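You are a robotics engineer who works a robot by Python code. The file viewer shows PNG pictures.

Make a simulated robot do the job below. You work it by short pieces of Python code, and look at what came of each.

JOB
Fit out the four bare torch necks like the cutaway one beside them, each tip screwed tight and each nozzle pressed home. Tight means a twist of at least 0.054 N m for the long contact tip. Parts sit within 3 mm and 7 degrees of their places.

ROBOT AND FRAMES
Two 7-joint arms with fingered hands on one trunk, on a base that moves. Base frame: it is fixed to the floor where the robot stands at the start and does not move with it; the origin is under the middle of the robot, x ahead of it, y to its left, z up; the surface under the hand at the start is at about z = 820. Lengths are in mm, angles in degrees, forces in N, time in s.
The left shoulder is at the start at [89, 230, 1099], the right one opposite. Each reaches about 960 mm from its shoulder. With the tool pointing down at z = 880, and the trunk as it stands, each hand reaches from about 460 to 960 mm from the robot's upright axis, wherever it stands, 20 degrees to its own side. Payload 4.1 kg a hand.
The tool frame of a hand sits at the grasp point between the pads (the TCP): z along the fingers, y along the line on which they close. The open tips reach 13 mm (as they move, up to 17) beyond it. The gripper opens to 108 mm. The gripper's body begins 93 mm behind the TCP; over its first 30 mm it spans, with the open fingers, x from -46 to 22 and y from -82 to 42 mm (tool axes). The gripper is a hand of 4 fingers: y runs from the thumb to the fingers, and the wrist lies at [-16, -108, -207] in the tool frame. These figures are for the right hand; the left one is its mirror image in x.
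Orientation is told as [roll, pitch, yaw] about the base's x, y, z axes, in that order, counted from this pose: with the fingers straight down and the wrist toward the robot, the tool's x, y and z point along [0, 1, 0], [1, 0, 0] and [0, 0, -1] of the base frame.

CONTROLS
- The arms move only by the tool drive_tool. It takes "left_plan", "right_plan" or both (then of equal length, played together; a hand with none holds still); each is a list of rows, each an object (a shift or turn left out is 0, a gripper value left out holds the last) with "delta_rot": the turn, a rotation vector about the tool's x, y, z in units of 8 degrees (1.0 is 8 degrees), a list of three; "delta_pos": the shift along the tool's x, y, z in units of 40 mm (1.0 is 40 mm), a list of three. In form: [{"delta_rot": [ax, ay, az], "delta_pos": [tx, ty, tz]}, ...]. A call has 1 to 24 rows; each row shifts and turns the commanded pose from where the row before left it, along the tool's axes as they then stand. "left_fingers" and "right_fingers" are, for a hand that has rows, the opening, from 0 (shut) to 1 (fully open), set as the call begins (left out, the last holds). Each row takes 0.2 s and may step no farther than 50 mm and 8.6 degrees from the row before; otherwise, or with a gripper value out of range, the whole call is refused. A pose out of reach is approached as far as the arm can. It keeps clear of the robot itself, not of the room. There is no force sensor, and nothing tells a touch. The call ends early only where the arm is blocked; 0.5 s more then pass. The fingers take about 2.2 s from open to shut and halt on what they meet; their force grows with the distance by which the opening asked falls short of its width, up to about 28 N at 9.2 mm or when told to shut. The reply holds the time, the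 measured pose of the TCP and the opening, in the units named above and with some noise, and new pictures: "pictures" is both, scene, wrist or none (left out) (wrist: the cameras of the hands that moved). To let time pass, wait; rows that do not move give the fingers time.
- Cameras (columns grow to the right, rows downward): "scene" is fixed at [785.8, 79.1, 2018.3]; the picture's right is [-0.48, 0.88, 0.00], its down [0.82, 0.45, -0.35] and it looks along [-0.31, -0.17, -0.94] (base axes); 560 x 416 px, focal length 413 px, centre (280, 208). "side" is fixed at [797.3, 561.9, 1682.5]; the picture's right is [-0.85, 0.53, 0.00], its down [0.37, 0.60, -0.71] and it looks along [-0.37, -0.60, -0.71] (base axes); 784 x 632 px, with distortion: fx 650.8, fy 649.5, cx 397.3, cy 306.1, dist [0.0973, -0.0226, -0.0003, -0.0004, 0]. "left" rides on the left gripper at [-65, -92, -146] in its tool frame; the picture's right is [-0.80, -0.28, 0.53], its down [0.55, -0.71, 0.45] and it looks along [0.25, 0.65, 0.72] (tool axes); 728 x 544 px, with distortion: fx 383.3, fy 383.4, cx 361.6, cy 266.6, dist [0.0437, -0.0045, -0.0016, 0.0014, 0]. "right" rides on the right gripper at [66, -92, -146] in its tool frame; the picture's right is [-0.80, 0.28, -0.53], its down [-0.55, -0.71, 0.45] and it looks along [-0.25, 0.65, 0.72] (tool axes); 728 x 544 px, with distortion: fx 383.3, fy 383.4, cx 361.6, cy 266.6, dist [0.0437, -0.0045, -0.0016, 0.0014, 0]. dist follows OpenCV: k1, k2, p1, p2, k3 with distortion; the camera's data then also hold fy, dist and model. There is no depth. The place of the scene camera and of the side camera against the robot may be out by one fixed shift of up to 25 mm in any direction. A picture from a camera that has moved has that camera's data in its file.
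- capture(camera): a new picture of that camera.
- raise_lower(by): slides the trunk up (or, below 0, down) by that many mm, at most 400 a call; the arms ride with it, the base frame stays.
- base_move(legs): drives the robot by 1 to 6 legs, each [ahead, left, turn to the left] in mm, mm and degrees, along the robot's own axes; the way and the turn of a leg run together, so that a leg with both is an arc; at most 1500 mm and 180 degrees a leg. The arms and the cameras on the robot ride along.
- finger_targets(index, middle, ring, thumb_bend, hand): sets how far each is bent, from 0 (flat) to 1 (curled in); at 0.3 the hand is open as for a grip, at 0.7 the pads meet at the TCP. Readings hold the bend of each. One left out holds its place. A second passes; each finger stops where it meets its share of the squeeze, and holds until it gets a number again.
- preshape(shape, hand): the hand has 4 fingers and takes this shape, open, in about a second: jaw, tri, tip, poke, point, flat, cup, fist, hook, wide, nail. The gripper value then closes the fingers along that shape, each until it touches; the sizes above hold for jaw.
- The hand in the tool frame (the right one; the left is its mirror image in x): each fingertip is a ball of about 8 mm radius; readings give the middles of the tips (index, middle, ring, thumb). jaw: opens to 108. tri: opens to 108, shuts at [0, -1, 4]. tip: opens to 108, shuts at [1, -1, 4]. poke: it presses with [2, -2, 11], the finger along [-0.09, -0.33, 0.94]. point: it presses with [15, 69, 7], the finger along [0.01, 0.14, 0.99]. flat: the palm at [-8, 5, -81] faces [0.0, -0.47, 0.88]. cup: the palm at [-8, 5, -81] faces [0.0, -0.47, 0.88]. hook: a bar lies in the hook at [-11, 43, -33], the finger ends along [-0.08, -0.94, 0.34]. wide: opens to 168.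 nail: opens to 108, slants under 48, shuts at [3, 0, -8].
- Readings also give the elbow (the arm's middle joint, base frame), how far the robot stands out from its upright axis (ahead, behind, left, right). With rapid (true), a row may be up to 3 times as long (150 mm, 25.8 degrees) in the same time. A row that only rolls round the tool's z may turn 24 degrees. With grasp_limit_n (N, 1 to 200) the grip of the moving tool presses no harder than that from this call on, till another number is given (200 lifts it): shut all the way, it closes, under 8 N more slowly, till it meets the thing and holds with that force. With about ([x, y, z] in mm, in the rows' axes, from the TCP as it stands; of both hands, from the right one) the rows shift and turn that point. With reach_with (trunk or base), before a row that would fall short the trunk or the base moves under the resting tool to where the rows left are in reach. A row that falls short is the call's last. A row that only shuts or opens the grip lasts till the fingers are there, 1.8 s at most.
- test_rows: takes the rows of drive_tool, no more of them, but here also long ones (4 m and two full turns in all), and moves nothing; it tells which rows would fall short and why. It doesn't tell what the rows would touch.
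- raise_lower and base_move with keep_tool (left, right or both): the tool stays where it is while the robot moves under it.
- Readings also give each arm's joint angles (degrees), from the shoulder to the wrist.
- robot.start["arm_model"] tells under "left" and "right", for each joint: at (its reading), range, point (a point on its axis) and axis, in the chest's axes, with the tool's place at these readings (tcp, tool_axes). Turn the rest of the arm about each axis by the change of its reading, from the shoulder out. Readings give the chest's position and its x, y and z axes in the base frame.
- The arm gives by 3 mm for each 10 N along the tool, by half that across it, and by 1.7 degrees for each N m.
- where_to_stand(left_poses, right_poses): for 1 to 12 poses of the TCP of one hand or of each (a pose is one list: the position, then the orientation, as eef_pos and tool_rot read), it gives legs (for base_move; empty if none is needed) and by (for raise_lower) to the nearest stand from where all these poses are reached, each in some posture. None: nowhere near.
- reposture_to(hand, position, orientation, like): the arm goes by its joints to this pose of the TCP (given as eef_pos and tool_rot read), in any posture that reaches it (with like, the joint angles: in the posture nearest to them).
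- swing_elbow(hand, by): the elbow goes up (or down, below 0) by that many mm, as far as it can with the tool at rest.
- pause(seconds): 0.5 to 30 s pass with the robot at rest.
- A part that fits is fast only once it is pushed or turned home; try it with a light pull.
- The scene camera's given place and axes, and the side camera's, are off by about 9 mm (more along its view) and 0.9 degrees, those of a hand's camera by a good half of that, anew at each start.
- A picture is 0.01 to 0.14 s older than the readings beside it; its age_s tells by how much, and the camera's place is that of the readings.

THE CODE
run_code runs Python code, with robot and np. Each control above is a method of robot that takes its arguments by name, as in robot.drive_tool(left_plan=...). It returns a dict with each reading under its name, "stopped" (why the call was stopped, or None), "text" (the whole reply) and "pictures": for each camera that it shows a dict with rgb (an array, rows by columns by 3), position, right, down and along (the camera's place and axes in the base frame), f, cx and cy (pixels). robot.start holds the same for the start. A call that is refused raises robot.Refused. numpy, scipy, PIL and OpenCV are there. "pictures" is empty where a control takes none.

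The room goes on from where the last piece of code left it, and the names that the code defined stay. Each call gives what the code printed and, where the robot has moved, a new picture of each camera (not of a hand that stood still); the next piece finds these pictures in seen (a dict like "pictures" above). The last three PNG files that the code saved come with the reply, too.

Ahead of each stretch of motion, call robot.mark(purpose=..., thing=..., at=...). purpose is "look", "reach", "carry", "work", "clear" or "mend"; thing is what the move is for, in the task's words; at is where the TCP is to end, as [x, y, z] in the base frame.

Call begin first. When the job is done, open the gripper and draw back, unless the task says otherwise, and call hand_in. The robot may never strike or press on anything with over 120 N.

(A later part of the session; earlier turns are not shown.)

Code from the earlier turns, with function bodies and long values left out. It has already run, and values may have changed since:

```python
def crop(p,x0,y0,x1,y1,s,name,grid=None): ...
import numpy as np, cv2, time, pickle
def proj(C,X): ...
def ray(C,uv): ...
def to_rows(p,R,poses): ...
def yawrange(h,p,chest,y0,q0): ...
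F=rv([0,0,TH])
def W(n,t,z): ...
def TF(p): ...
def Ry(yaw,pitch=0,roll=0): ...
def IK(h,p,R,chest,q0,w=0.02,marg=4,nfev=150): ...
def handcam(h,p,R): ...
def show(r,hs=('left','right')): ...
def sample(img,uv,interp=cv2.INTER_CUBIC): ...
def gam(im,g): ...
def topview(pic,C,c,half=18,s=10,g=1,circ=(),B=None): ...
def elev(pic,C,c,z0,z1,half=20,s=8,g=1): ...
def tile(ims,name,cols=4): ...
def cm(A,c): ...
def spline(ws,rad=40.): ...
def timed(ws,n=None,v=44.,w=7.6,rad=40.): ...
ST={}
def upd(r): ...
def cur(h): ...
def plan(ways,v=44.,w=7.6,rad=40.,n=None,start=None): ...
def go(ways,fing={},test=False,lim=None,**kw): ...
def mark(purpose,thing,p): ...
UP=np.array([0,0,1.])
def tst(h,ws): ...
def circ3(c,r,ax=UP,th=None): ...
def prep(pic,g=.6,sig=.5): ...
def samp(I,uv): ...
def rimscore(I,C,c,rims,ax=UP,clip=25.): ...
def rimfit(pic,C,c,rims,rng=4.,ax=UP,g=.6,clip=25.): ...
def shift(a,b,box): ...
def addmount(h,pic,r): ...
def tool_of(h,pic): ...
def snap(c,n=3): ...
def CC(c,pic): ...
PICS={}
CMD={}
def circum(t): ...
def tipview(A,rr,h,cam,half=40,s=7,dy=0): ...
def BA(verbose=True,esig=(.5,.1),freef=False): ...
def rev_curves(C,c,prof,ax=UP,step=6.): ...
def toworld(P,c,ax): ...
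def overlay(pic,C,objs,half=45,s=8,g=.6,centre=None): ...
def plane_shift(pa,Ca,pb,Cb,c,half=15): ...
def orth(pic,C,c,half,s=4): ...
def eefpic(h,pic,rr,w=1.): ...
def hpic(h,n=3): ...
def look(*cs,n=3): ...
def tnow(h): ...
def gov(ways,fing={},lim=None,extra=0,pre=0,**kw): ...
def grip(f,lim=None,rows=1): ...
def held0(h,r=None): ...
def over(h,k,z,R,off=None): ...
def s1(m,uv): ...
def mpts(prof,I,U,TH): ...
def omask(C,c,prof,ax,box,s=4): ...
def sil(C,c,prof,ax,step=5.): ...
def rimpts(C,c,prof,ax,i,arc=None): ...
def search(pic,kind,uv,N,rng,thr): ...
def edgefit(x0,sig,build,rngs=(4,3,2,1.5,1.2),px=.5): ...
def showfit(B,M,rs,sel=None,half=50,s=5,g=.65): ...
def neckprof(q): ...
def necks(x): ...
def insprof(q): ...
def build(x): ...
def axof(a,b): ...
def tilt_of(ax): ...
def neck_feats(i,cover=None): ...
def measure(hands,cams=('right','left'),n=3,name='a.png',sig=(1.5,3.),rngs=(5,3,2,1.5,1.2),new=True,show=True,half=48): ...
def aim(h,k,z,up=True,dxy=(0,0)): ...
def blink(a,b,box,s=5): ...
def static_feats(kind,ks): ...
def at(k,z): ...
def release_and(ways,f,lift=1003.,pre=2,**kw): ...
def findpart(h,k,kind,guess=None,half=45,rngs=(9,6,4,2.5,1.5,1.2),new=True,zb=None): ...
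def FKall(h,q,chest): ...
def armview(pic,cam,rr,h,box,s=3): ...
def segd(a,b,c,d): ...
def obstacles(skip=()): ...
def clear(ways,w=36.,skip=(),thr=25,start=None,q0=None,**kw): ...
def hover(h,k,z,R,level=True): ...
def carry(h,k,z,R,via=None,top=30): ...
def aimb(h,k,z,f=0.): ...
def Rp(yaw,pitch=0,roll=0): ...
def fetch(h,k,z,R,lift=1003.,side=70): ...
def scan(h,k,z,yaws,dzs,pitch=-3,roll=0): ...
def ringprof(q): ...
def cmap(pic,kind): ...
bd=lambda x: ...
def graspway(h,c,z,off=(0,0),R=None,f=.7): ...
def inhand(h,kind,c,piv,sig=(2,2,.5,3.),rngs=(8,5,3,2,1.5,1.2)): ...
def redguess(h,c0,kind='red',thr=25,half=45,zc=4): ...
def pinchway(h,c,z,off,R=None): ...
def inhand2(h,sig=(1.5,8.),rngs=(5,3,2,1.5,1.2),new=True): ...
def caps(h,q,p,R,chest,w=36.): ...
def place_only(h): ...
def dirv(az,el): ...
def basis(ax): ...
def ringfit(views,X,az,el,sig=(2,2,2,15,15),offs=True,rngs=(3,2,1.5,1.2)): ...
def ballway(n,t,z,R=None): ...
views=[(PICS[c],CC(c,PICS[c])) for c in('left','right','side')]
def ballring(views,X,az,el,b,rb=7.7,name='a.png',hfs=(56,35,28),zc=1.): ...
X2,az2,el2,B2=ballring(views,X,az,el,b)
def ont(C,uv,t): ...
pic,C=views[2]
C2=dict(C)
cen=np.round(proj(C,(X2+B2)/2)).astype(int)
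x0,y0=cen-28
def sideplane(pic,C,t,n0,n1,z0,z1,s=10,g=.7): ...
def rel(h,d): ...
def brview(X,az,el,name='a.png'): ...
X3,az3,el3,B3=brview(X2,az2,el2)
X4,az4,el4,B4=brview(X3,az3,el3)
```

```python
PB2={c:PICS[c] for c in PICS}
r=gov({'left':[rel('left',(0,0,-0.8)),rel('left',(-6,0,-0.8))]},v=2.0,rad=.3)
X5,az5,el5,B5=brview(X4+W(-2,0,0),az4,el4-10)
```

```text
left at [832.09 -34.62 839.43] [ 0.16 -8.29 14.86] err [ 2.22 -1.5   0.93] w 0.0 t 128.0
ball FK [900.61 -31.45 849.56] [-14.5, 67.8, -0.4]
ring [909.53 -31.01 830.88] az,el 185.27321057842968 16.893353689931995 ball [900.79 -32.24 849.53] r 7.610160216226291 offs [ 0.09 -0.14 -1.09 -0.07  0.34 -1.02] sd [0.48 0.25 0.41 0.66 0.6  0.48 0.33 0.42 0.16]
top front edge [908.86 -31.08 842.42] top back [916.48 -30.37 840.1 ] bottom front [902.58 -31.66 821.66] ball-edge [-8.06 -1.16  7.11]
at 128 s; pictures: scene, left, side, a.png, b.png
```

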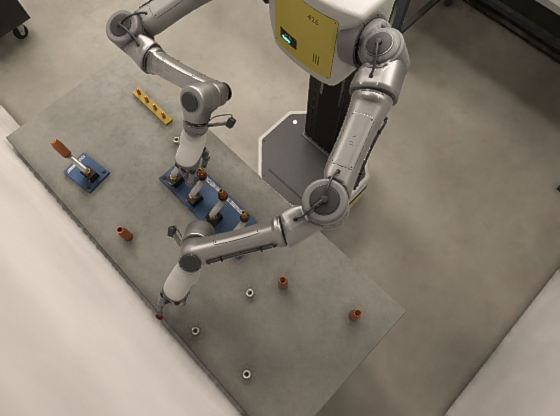

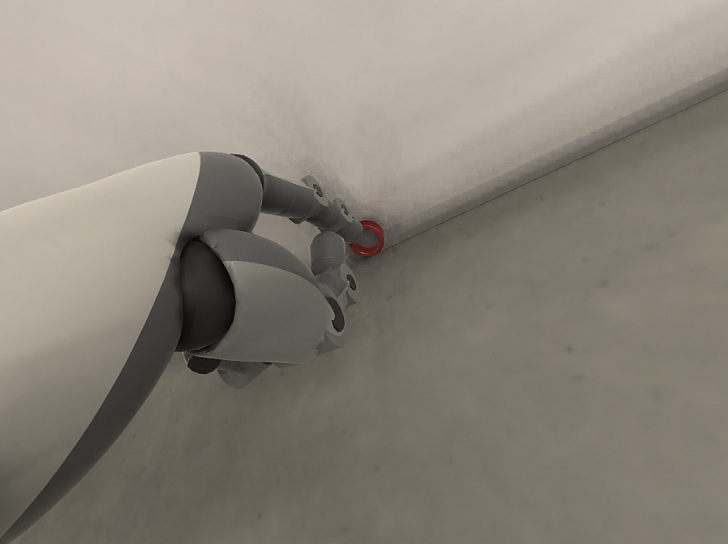

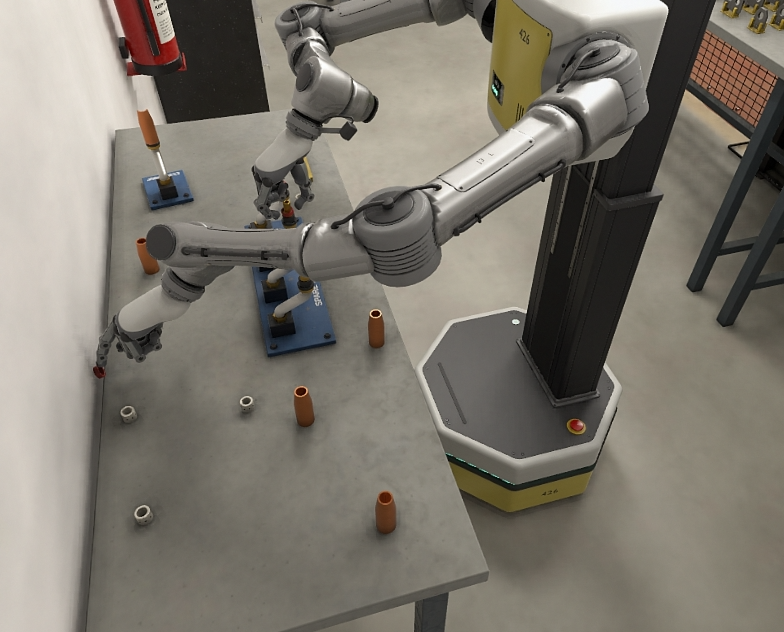

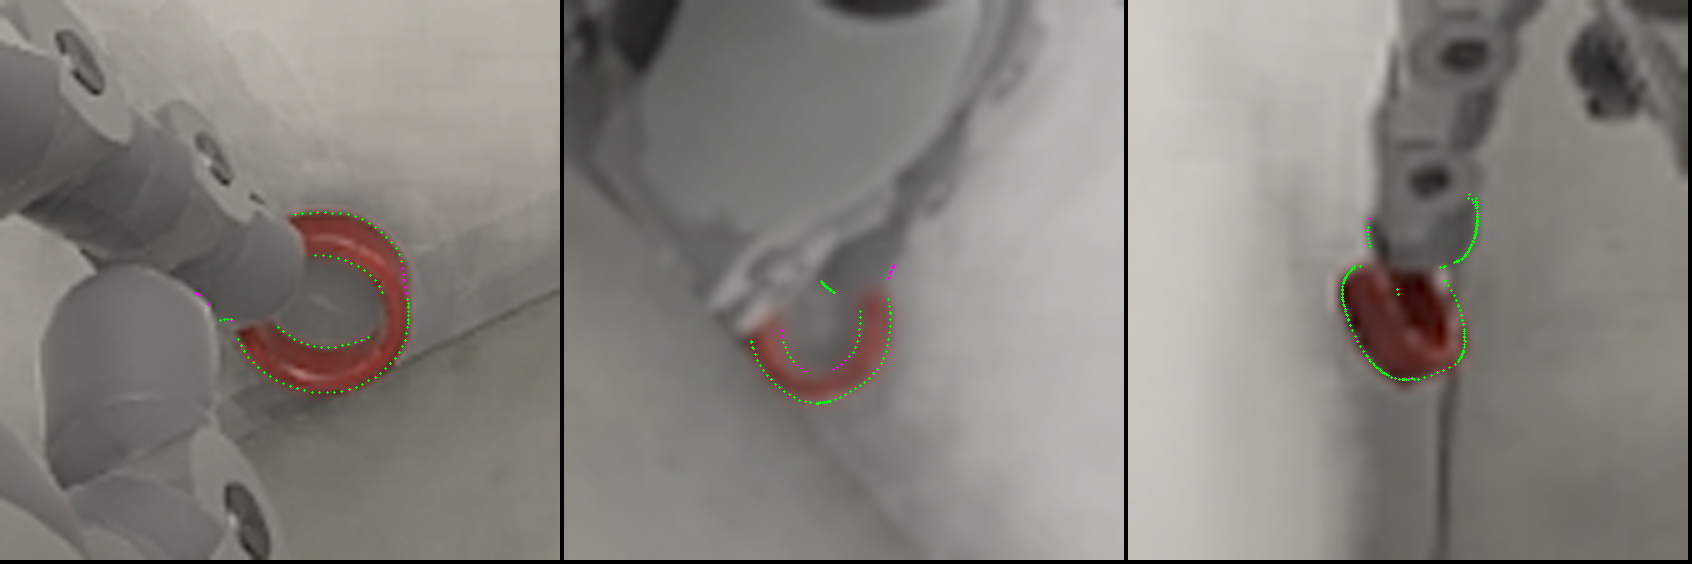

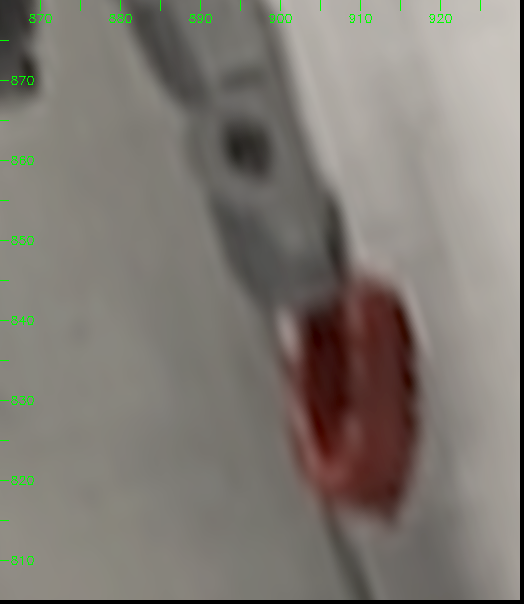

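```python
r=gov({'left':[rel('left',(2.5,0.4,2.0)),rel('left',(7.2,0.9,2.0)),rel('left',(7.2,0.9,-1.8))]},v=3.0,rad=1.0)
X6,az6,el6,B6=brview(X5,az5,el5)
```

```text
left at [838.21 -33.61 838.09] [ 0.13 -8.4  14.82] err [ 1.14 -1.39  1.39] w 0.0 t 129.4
ball FK [906.74 -30.47 848.36] [-14.5, 67.8, -0.4]
ring [909.38 -31.2  830.36] az,el 185.11236513295185 15.235136485276664 ball [907.08 -30.42 848.97] r 7.699840984549833 offs [-0.06 -0.08 -1.07 -0.42  0.19 -1.49] sd [0.48 0.25 0.42 0.59 0.61 0.46 0.32 0.47 0.12]
top front edge [908.37 -31.29 841.88] top back [916.06 -30.6  839.78] bottom front [902.69 -31.8  820.94] ball-edge [-1.3   0.87  7.09]
at 130 s; pictures: scene, left, side, a.png, b.png
```

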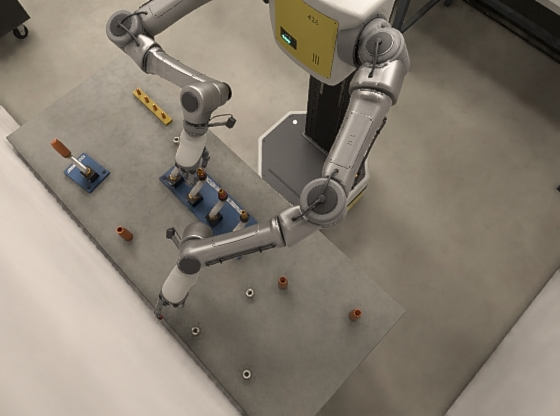

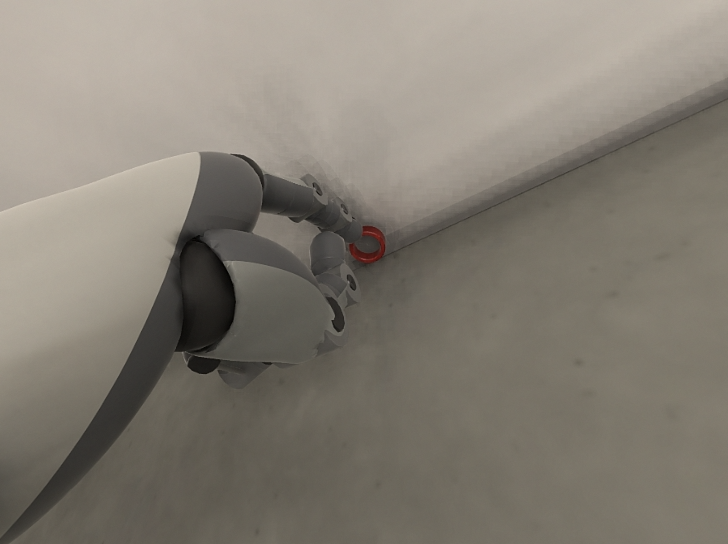

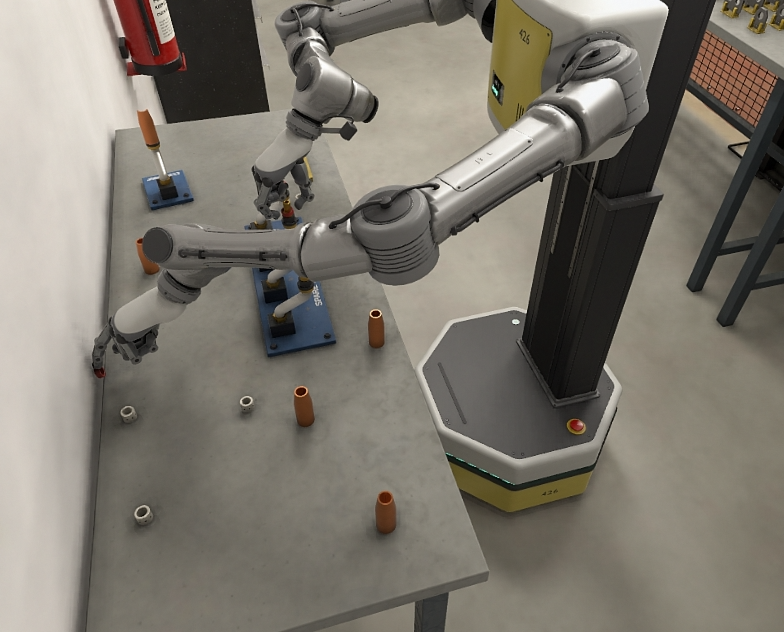

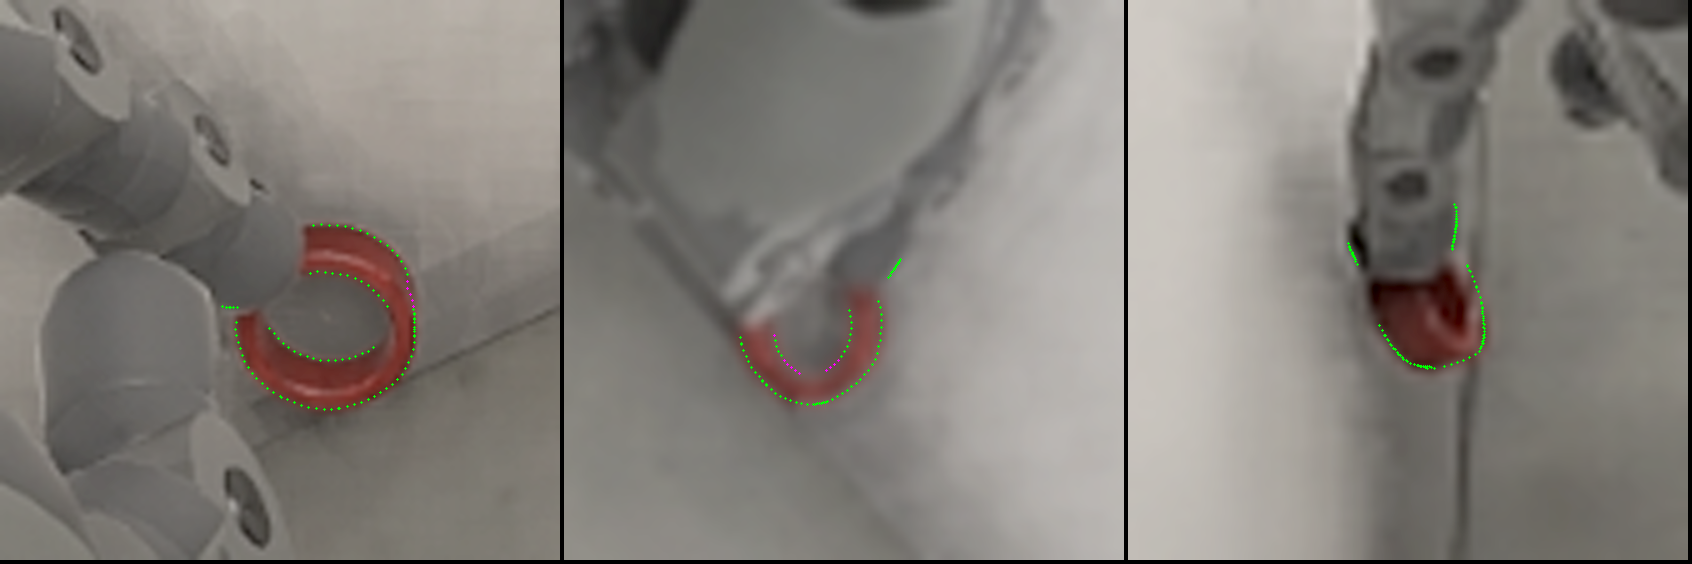

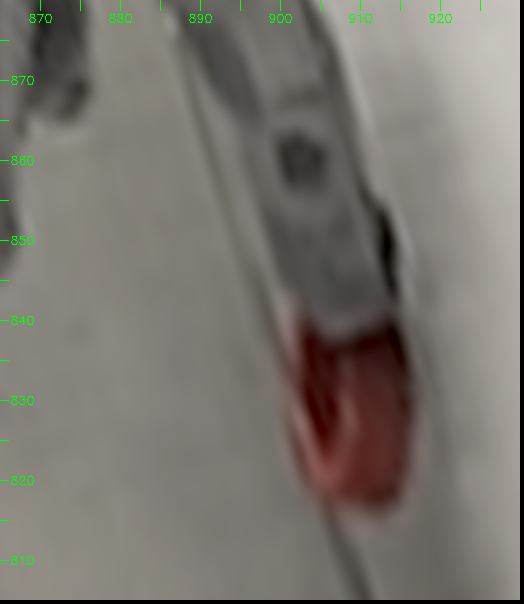

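```python
r=gov({'left':[rel('left',(-8,0,-0.3))]},v=2.5)
X7,az7,el7,B7=brview(X6+W(-3,0,0.5),az6,el6-15)
```

```text
left at [830.25 -32.9  837.76] [ 0.12 -8.39 14.79] err [ 1.18 -0.68  1.35] w 103.6 t 130.8
ball FK [898.54 -28.75 847.74] [-13.4, 67.8, -0.1]
ring [909.14 -31.35 830.5 ] az,el 185.50055585343688 12.74785772502801 ball [898.62 -29.13 848.17] r 7.567530427024844 offs [ 0.03 -0.13 -0.93 -0.39  0.14 -1.15] sd [0.5  0.25 0.42 0.71 0.62 0.48 0.36 0.48 0.14]
top front edge [907.64 -31.49 841.97] top back [915.41 -30.75 840.2 ] bottom front [902.88 -31.95 820.8 ] ball-edge [-9.02  2.36  6.2 ]
at 131 s; pictures: scene, left, side, a.png, b.png
```

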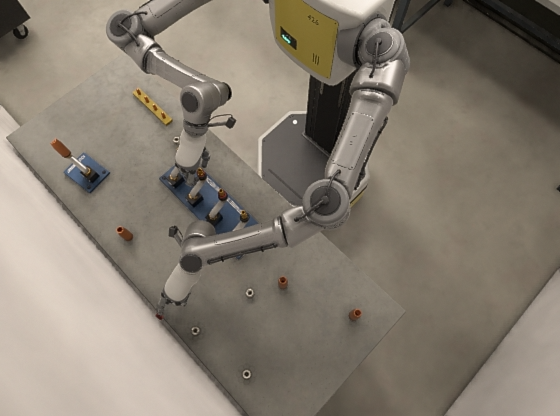

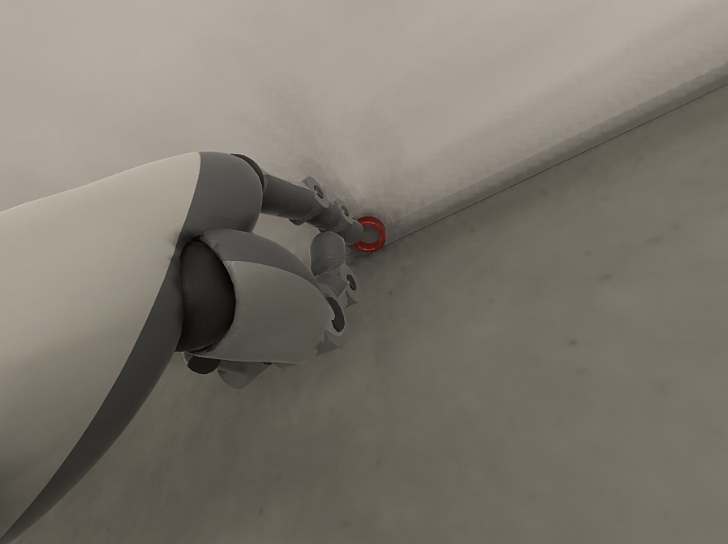

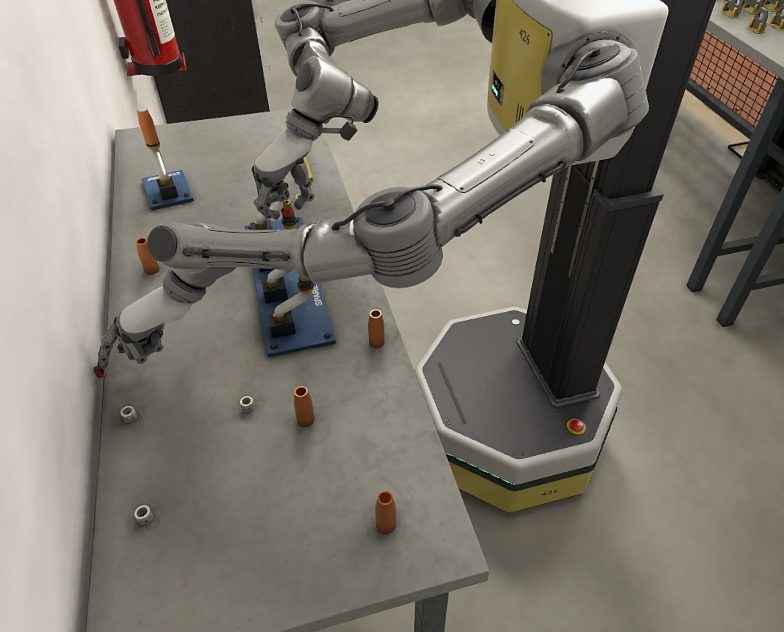

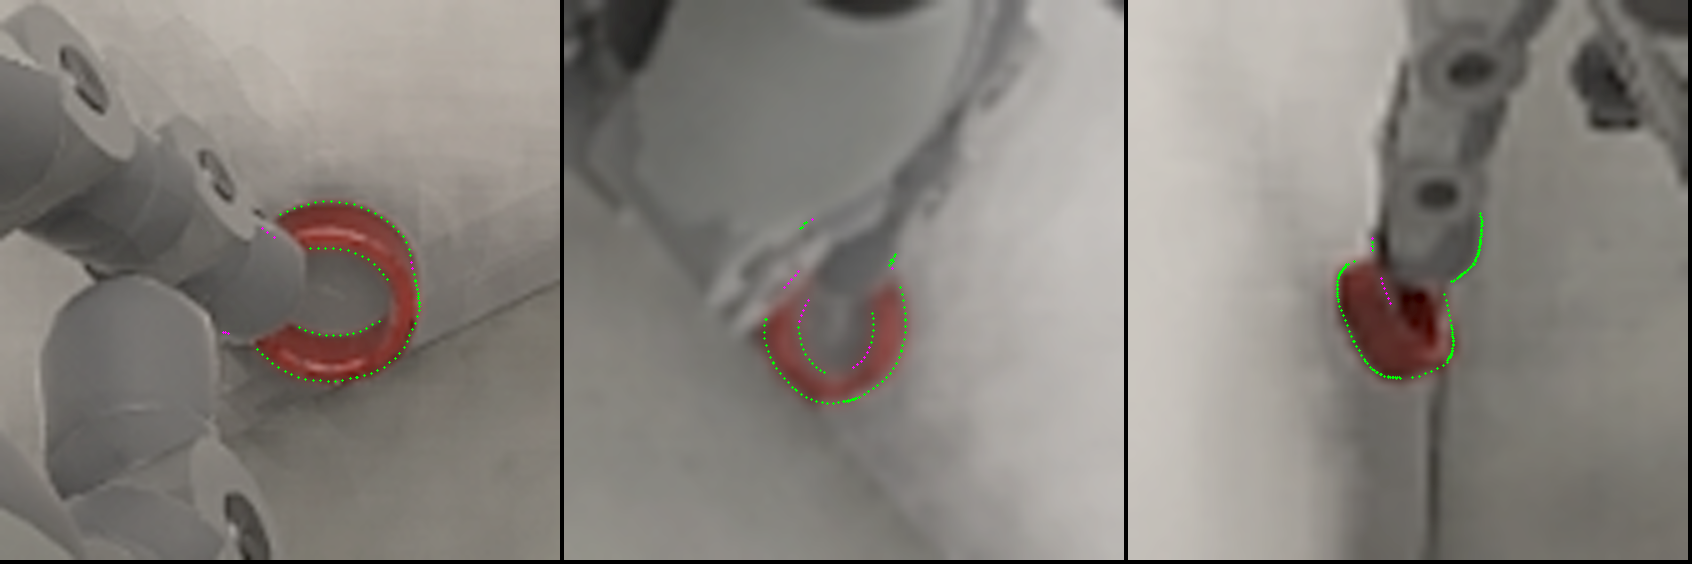

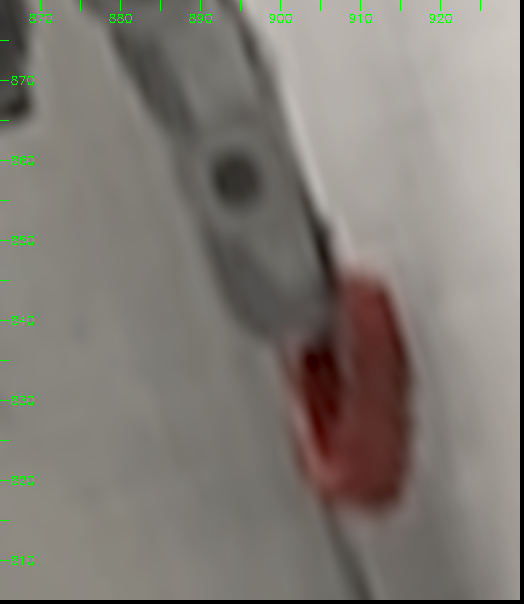

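```python
look('left','right','side','scene',n=6)
print(ST['r']['text'][:900])
ims=[gam(crop(PICS['right'],340,240,440,340,6,None),.7),gam(crop(PICS['right'],320,360,420,460,6,None),.7),gam(crop(PICS['left'],300,180,400,280,6,None),.7),gam(crop(PICS['side'],75,335,125,385,12,None),.7),gam(crop(PICS['right'],325,45,400,120,8,None),.7),gam(crop(PICS['scene'],140,292,180,332,15,None),.7)]
tile(ims,'a.png',3)
```

```text
time_s: 130.8
left_eef_pos: [786.9, -266.4, 837.7]
left_tool_rot: [0.2, -8.4, -1.7]
left_grip_width: 103.6
left_shape: point
left_bend: [0.28, 0.98, 1.0, 0.99]
left_fingertips: [[-13.4, 67.8, -0.1], [10.1, -7.7, -58.9], [27.4, -11.2, -68.5], [-11.2, 34.5, -29.1]]
left_joint angles: [71.0, 39.1, -74.8, 60.0, -137.5, 52.5, -112.3]
left_elbow: [457.1, 6.5, 1143.6]
right_eef_pos: [471.3, -372.3, 945.6]
right_tool_rot: [0.9, 0.4, 3.5]
right_grip_width: 32.8
right_shape: nail
right_bend: [0.66, 0.93, 0.95, 0.3]
right_fingertips: [[0.5, 24.6, -7.8], [-9.4, -4.0, -50.6], [-27.7, -8.3, -60.4], [-0.4, -24.5, -9.0]]
right_joint angles: [64.8, 36.5, -71.5, 126.2, 36.3, -87.0, 80.1]
right_elbow: [243.6, -714.0, 1101.6]
left joints allow a turn about the tool's z of: [30.0, -60.0]
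trunk travel left (down, up): [-709.0, 231.0]
robot x, y, heading: [-66.9, -236.8, -15.8]
stands out: [909.0, 289.0, 450.0
at 131 s; pictures: a.png
```

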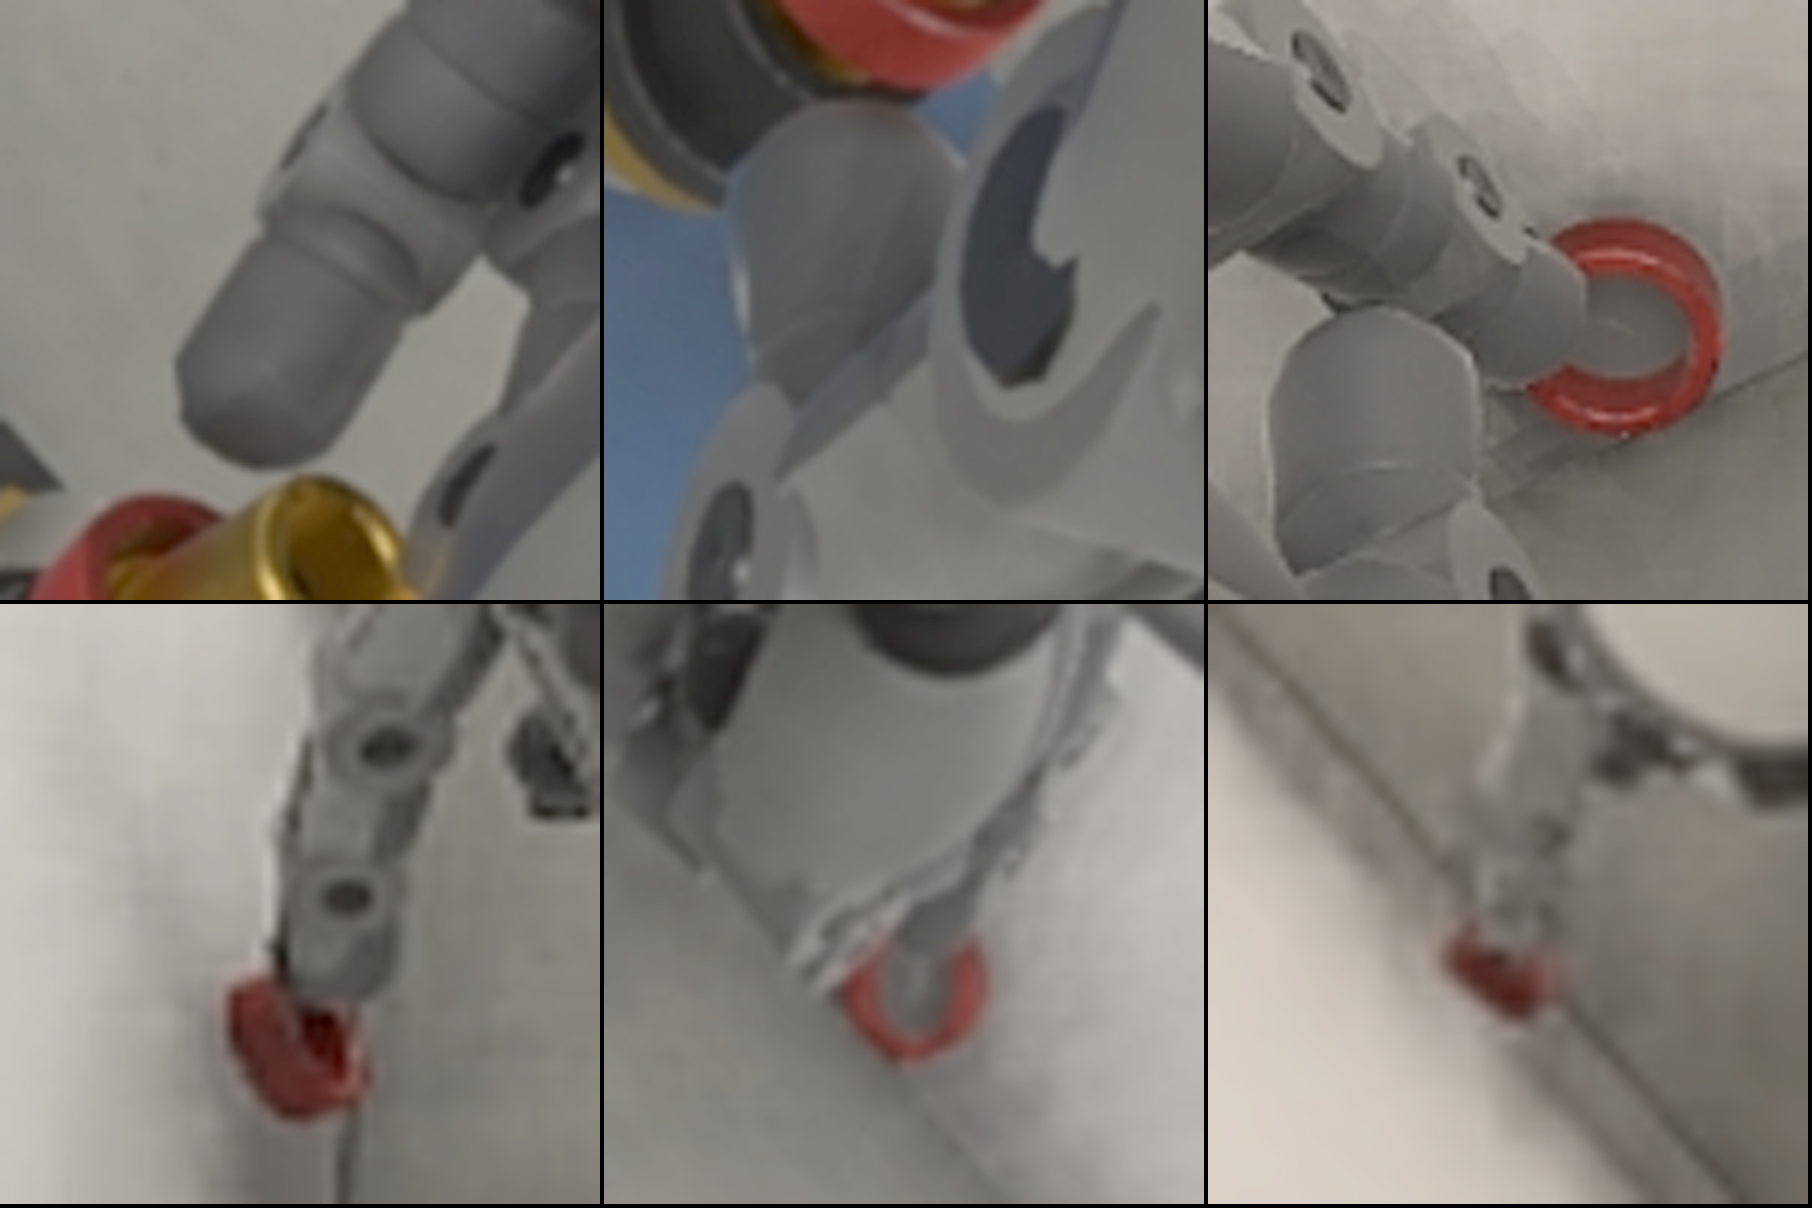

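```python
def contour_cmp(a,b,box,s=16,kind='red',lev=None):
    out=[]
    A=gam(crop(a,*box,s,None),.7).copy(); B=gam(crop(b,*box,s,None),.7).copy()
    for pic,col in((a,(0,255,255)),(b,(255,255,0))):
        m=cmap(pic,kind)[box[1]:box[3],box[0]:box[2]]; m=cv2.resize(m,None,fx=s,fy=s,interpolation=cv2.INTER_CUBIC)
        l=lev or (np.percentile(m,97)+np.percentile(m,20))/2
        cs,_=cv2.findContours((m>l).astype(np.uint8),cv2.RETR_LIST,cv2.CHAIN_APPROX_NONE)
        for im in(A,B): cv2.drawContours(im,cs,-1,col,1)
    return [A,B]
ims=contour_cmp(views[2][0],PICS['side'],(84,356,114,386),18,lev=22)+contour_cmp(views[1][0],PICS['right'],(348,77,378,107),18,lev=25)
tile(ims,'a.png',2)
```

```text
at 131 s; pictures: a.png
```

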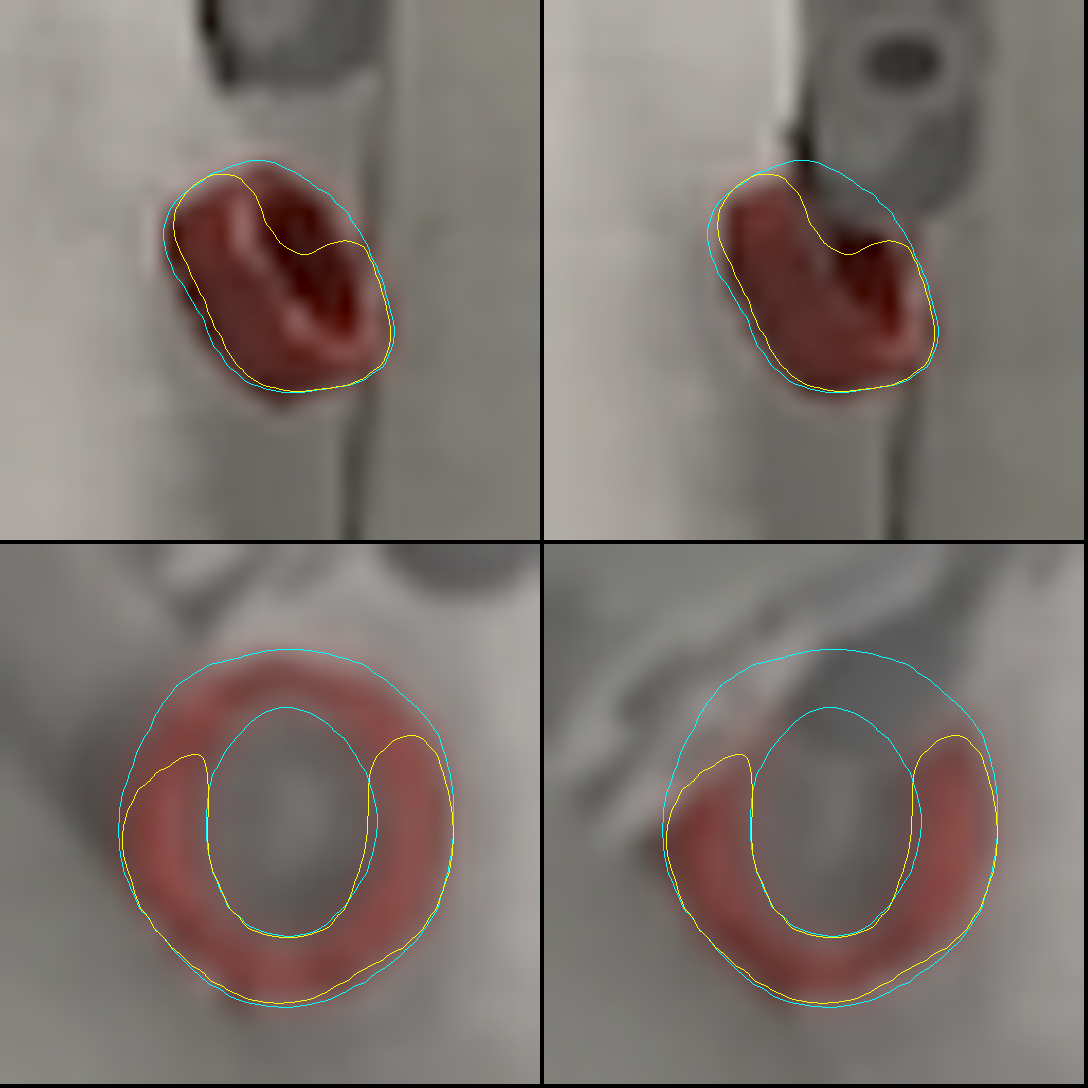

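```python
PB3={c:PICS[c] for c in PICS}
r=gov({'left':[rel('left',(-3,-0.5,0))]},v=2.0)
X8,az8,el8,B8=brview(X7,az7,el7-2)
ims=contour_cmp(views[2][0],PICS['side'],(84,356,114,386),14,lev=22)+contour_cmp(views[1][0],PICS['right'],(348,77,378,107),14,lev=25)
tile(ims,'c.png',4)
```

```text
left at [827.97 -33.99 837.81] [ 0.15 -8.27 14.78] err [ 1.9  -1.27  1.41] w 0.0 t 131.6
ball FK [897.25 -31.33 847.81] [-15.1, 68.4, -0.2]
ring [910.06 -31.62 829.85] az,el 185.52217464168876 16.195248564257575 ball [897.13 -31.39 847.77] r 7.711255698382021 offs [ 0.05  0.02 -1.02 -0.89  0.39 -1.15] sd [0.49 0.25 0.4  0.69 0.57 0.48 0.32 0.4  0.14]
top front edge [909.25 -31.7  841.39] top back [916.89 -30.96 839.16] bottom front [903.22 -32.28 820.55] ball-edge [-12.12   0.3    6.38]
at 132 s; pictures: scene, side, a.png, b.png, c.png
```

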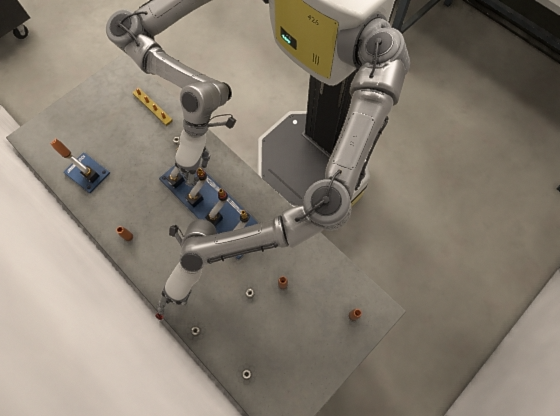

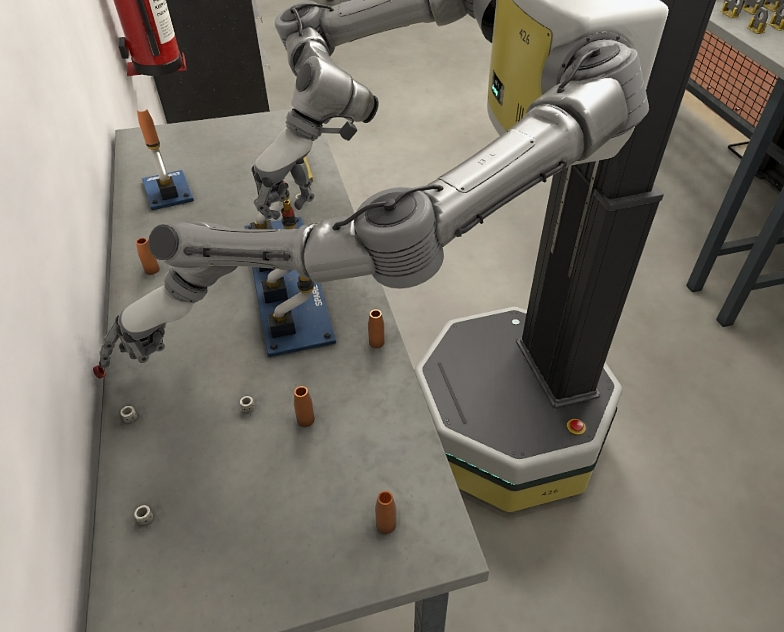

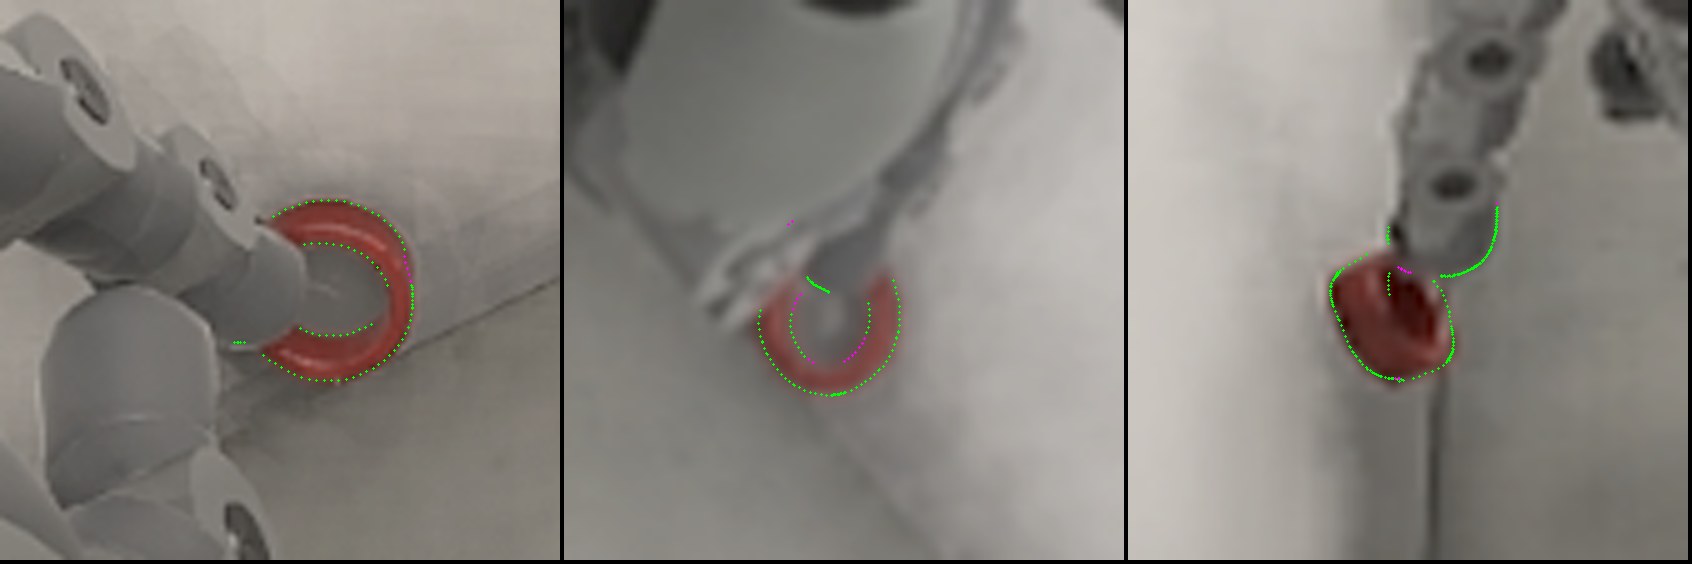

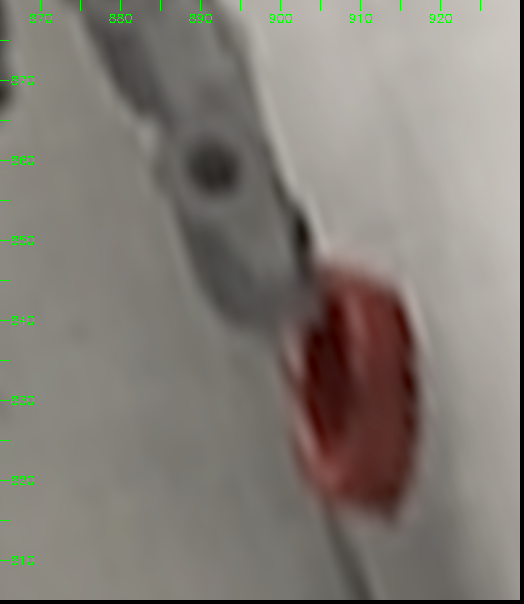

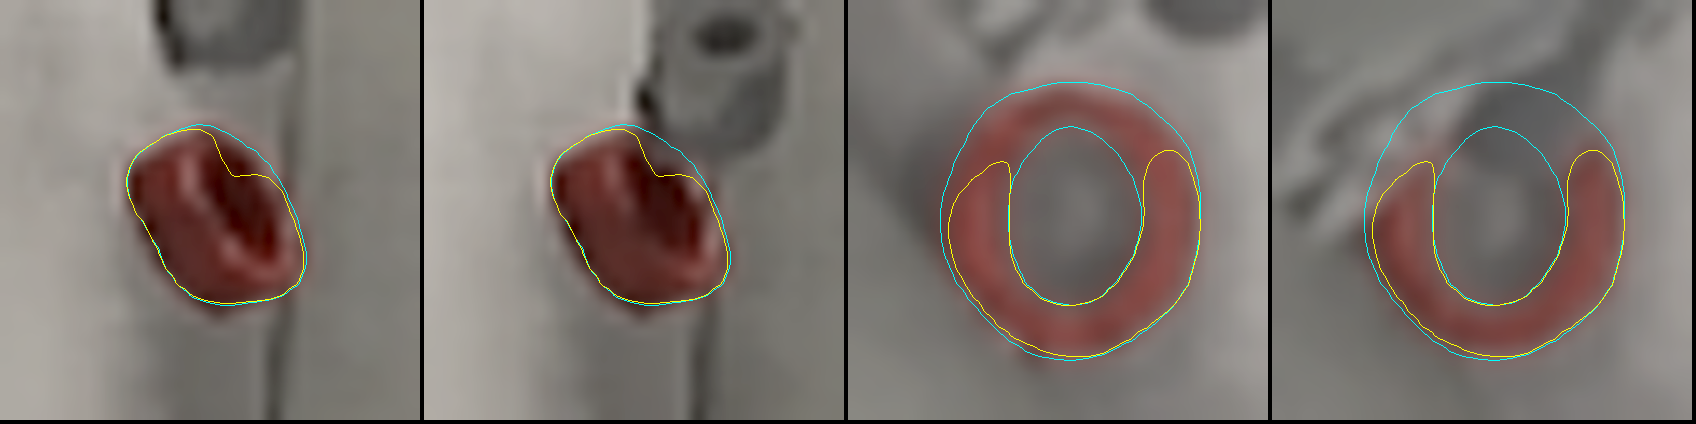

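```python
r=gov({'left':[rel('left',(1,0,4.5)),rel('left',(11,-0.2,4.5)),rel('left',(11,-0.2,-2.5))]},v=4.0,rad=2.0)
X9,az9,el9,B9=brview(X8,az8,el8-2)
ims=contour_cmp(views[2][0],PICS['side'],(84,356,114,386),14,lev=22)+contour_cmp(views[1][0],PICS['right'],(348,77,378,107),14,lev=25)
tile(ims,'c.png',4)
```

```text
left at [839.17 -34.04 835.14] [-0.05 -8.75 14.87] err [ 2.1  -1.12  1.24] w 0.0 t 133.4
ball FK [908.35 -31.29 845.76] [-15.1, 68.4, -0.2]
ring [909.05 -32.1  829.3 ] az,el 183.91120634706215 16.747239937849695 ball [908.92 -31.97 845.39] r 7.702063950995249 offs [ 0.21 -0.03 -0.84 -1.47 -0.53 -1.21] sd [0.5  0.25 0.43 0.58 0.63 0.46 0.31 0.48 0.12]
top front edge [908.35 -32.15 840.85] top back [915.99 -31.62 838.54] bottom front [902.11 -32.57 820.07] ball-edge [0.58 0.17 4.54]
at 133 s; pictures: scene, left, side, a.png, b.png, c.png
```

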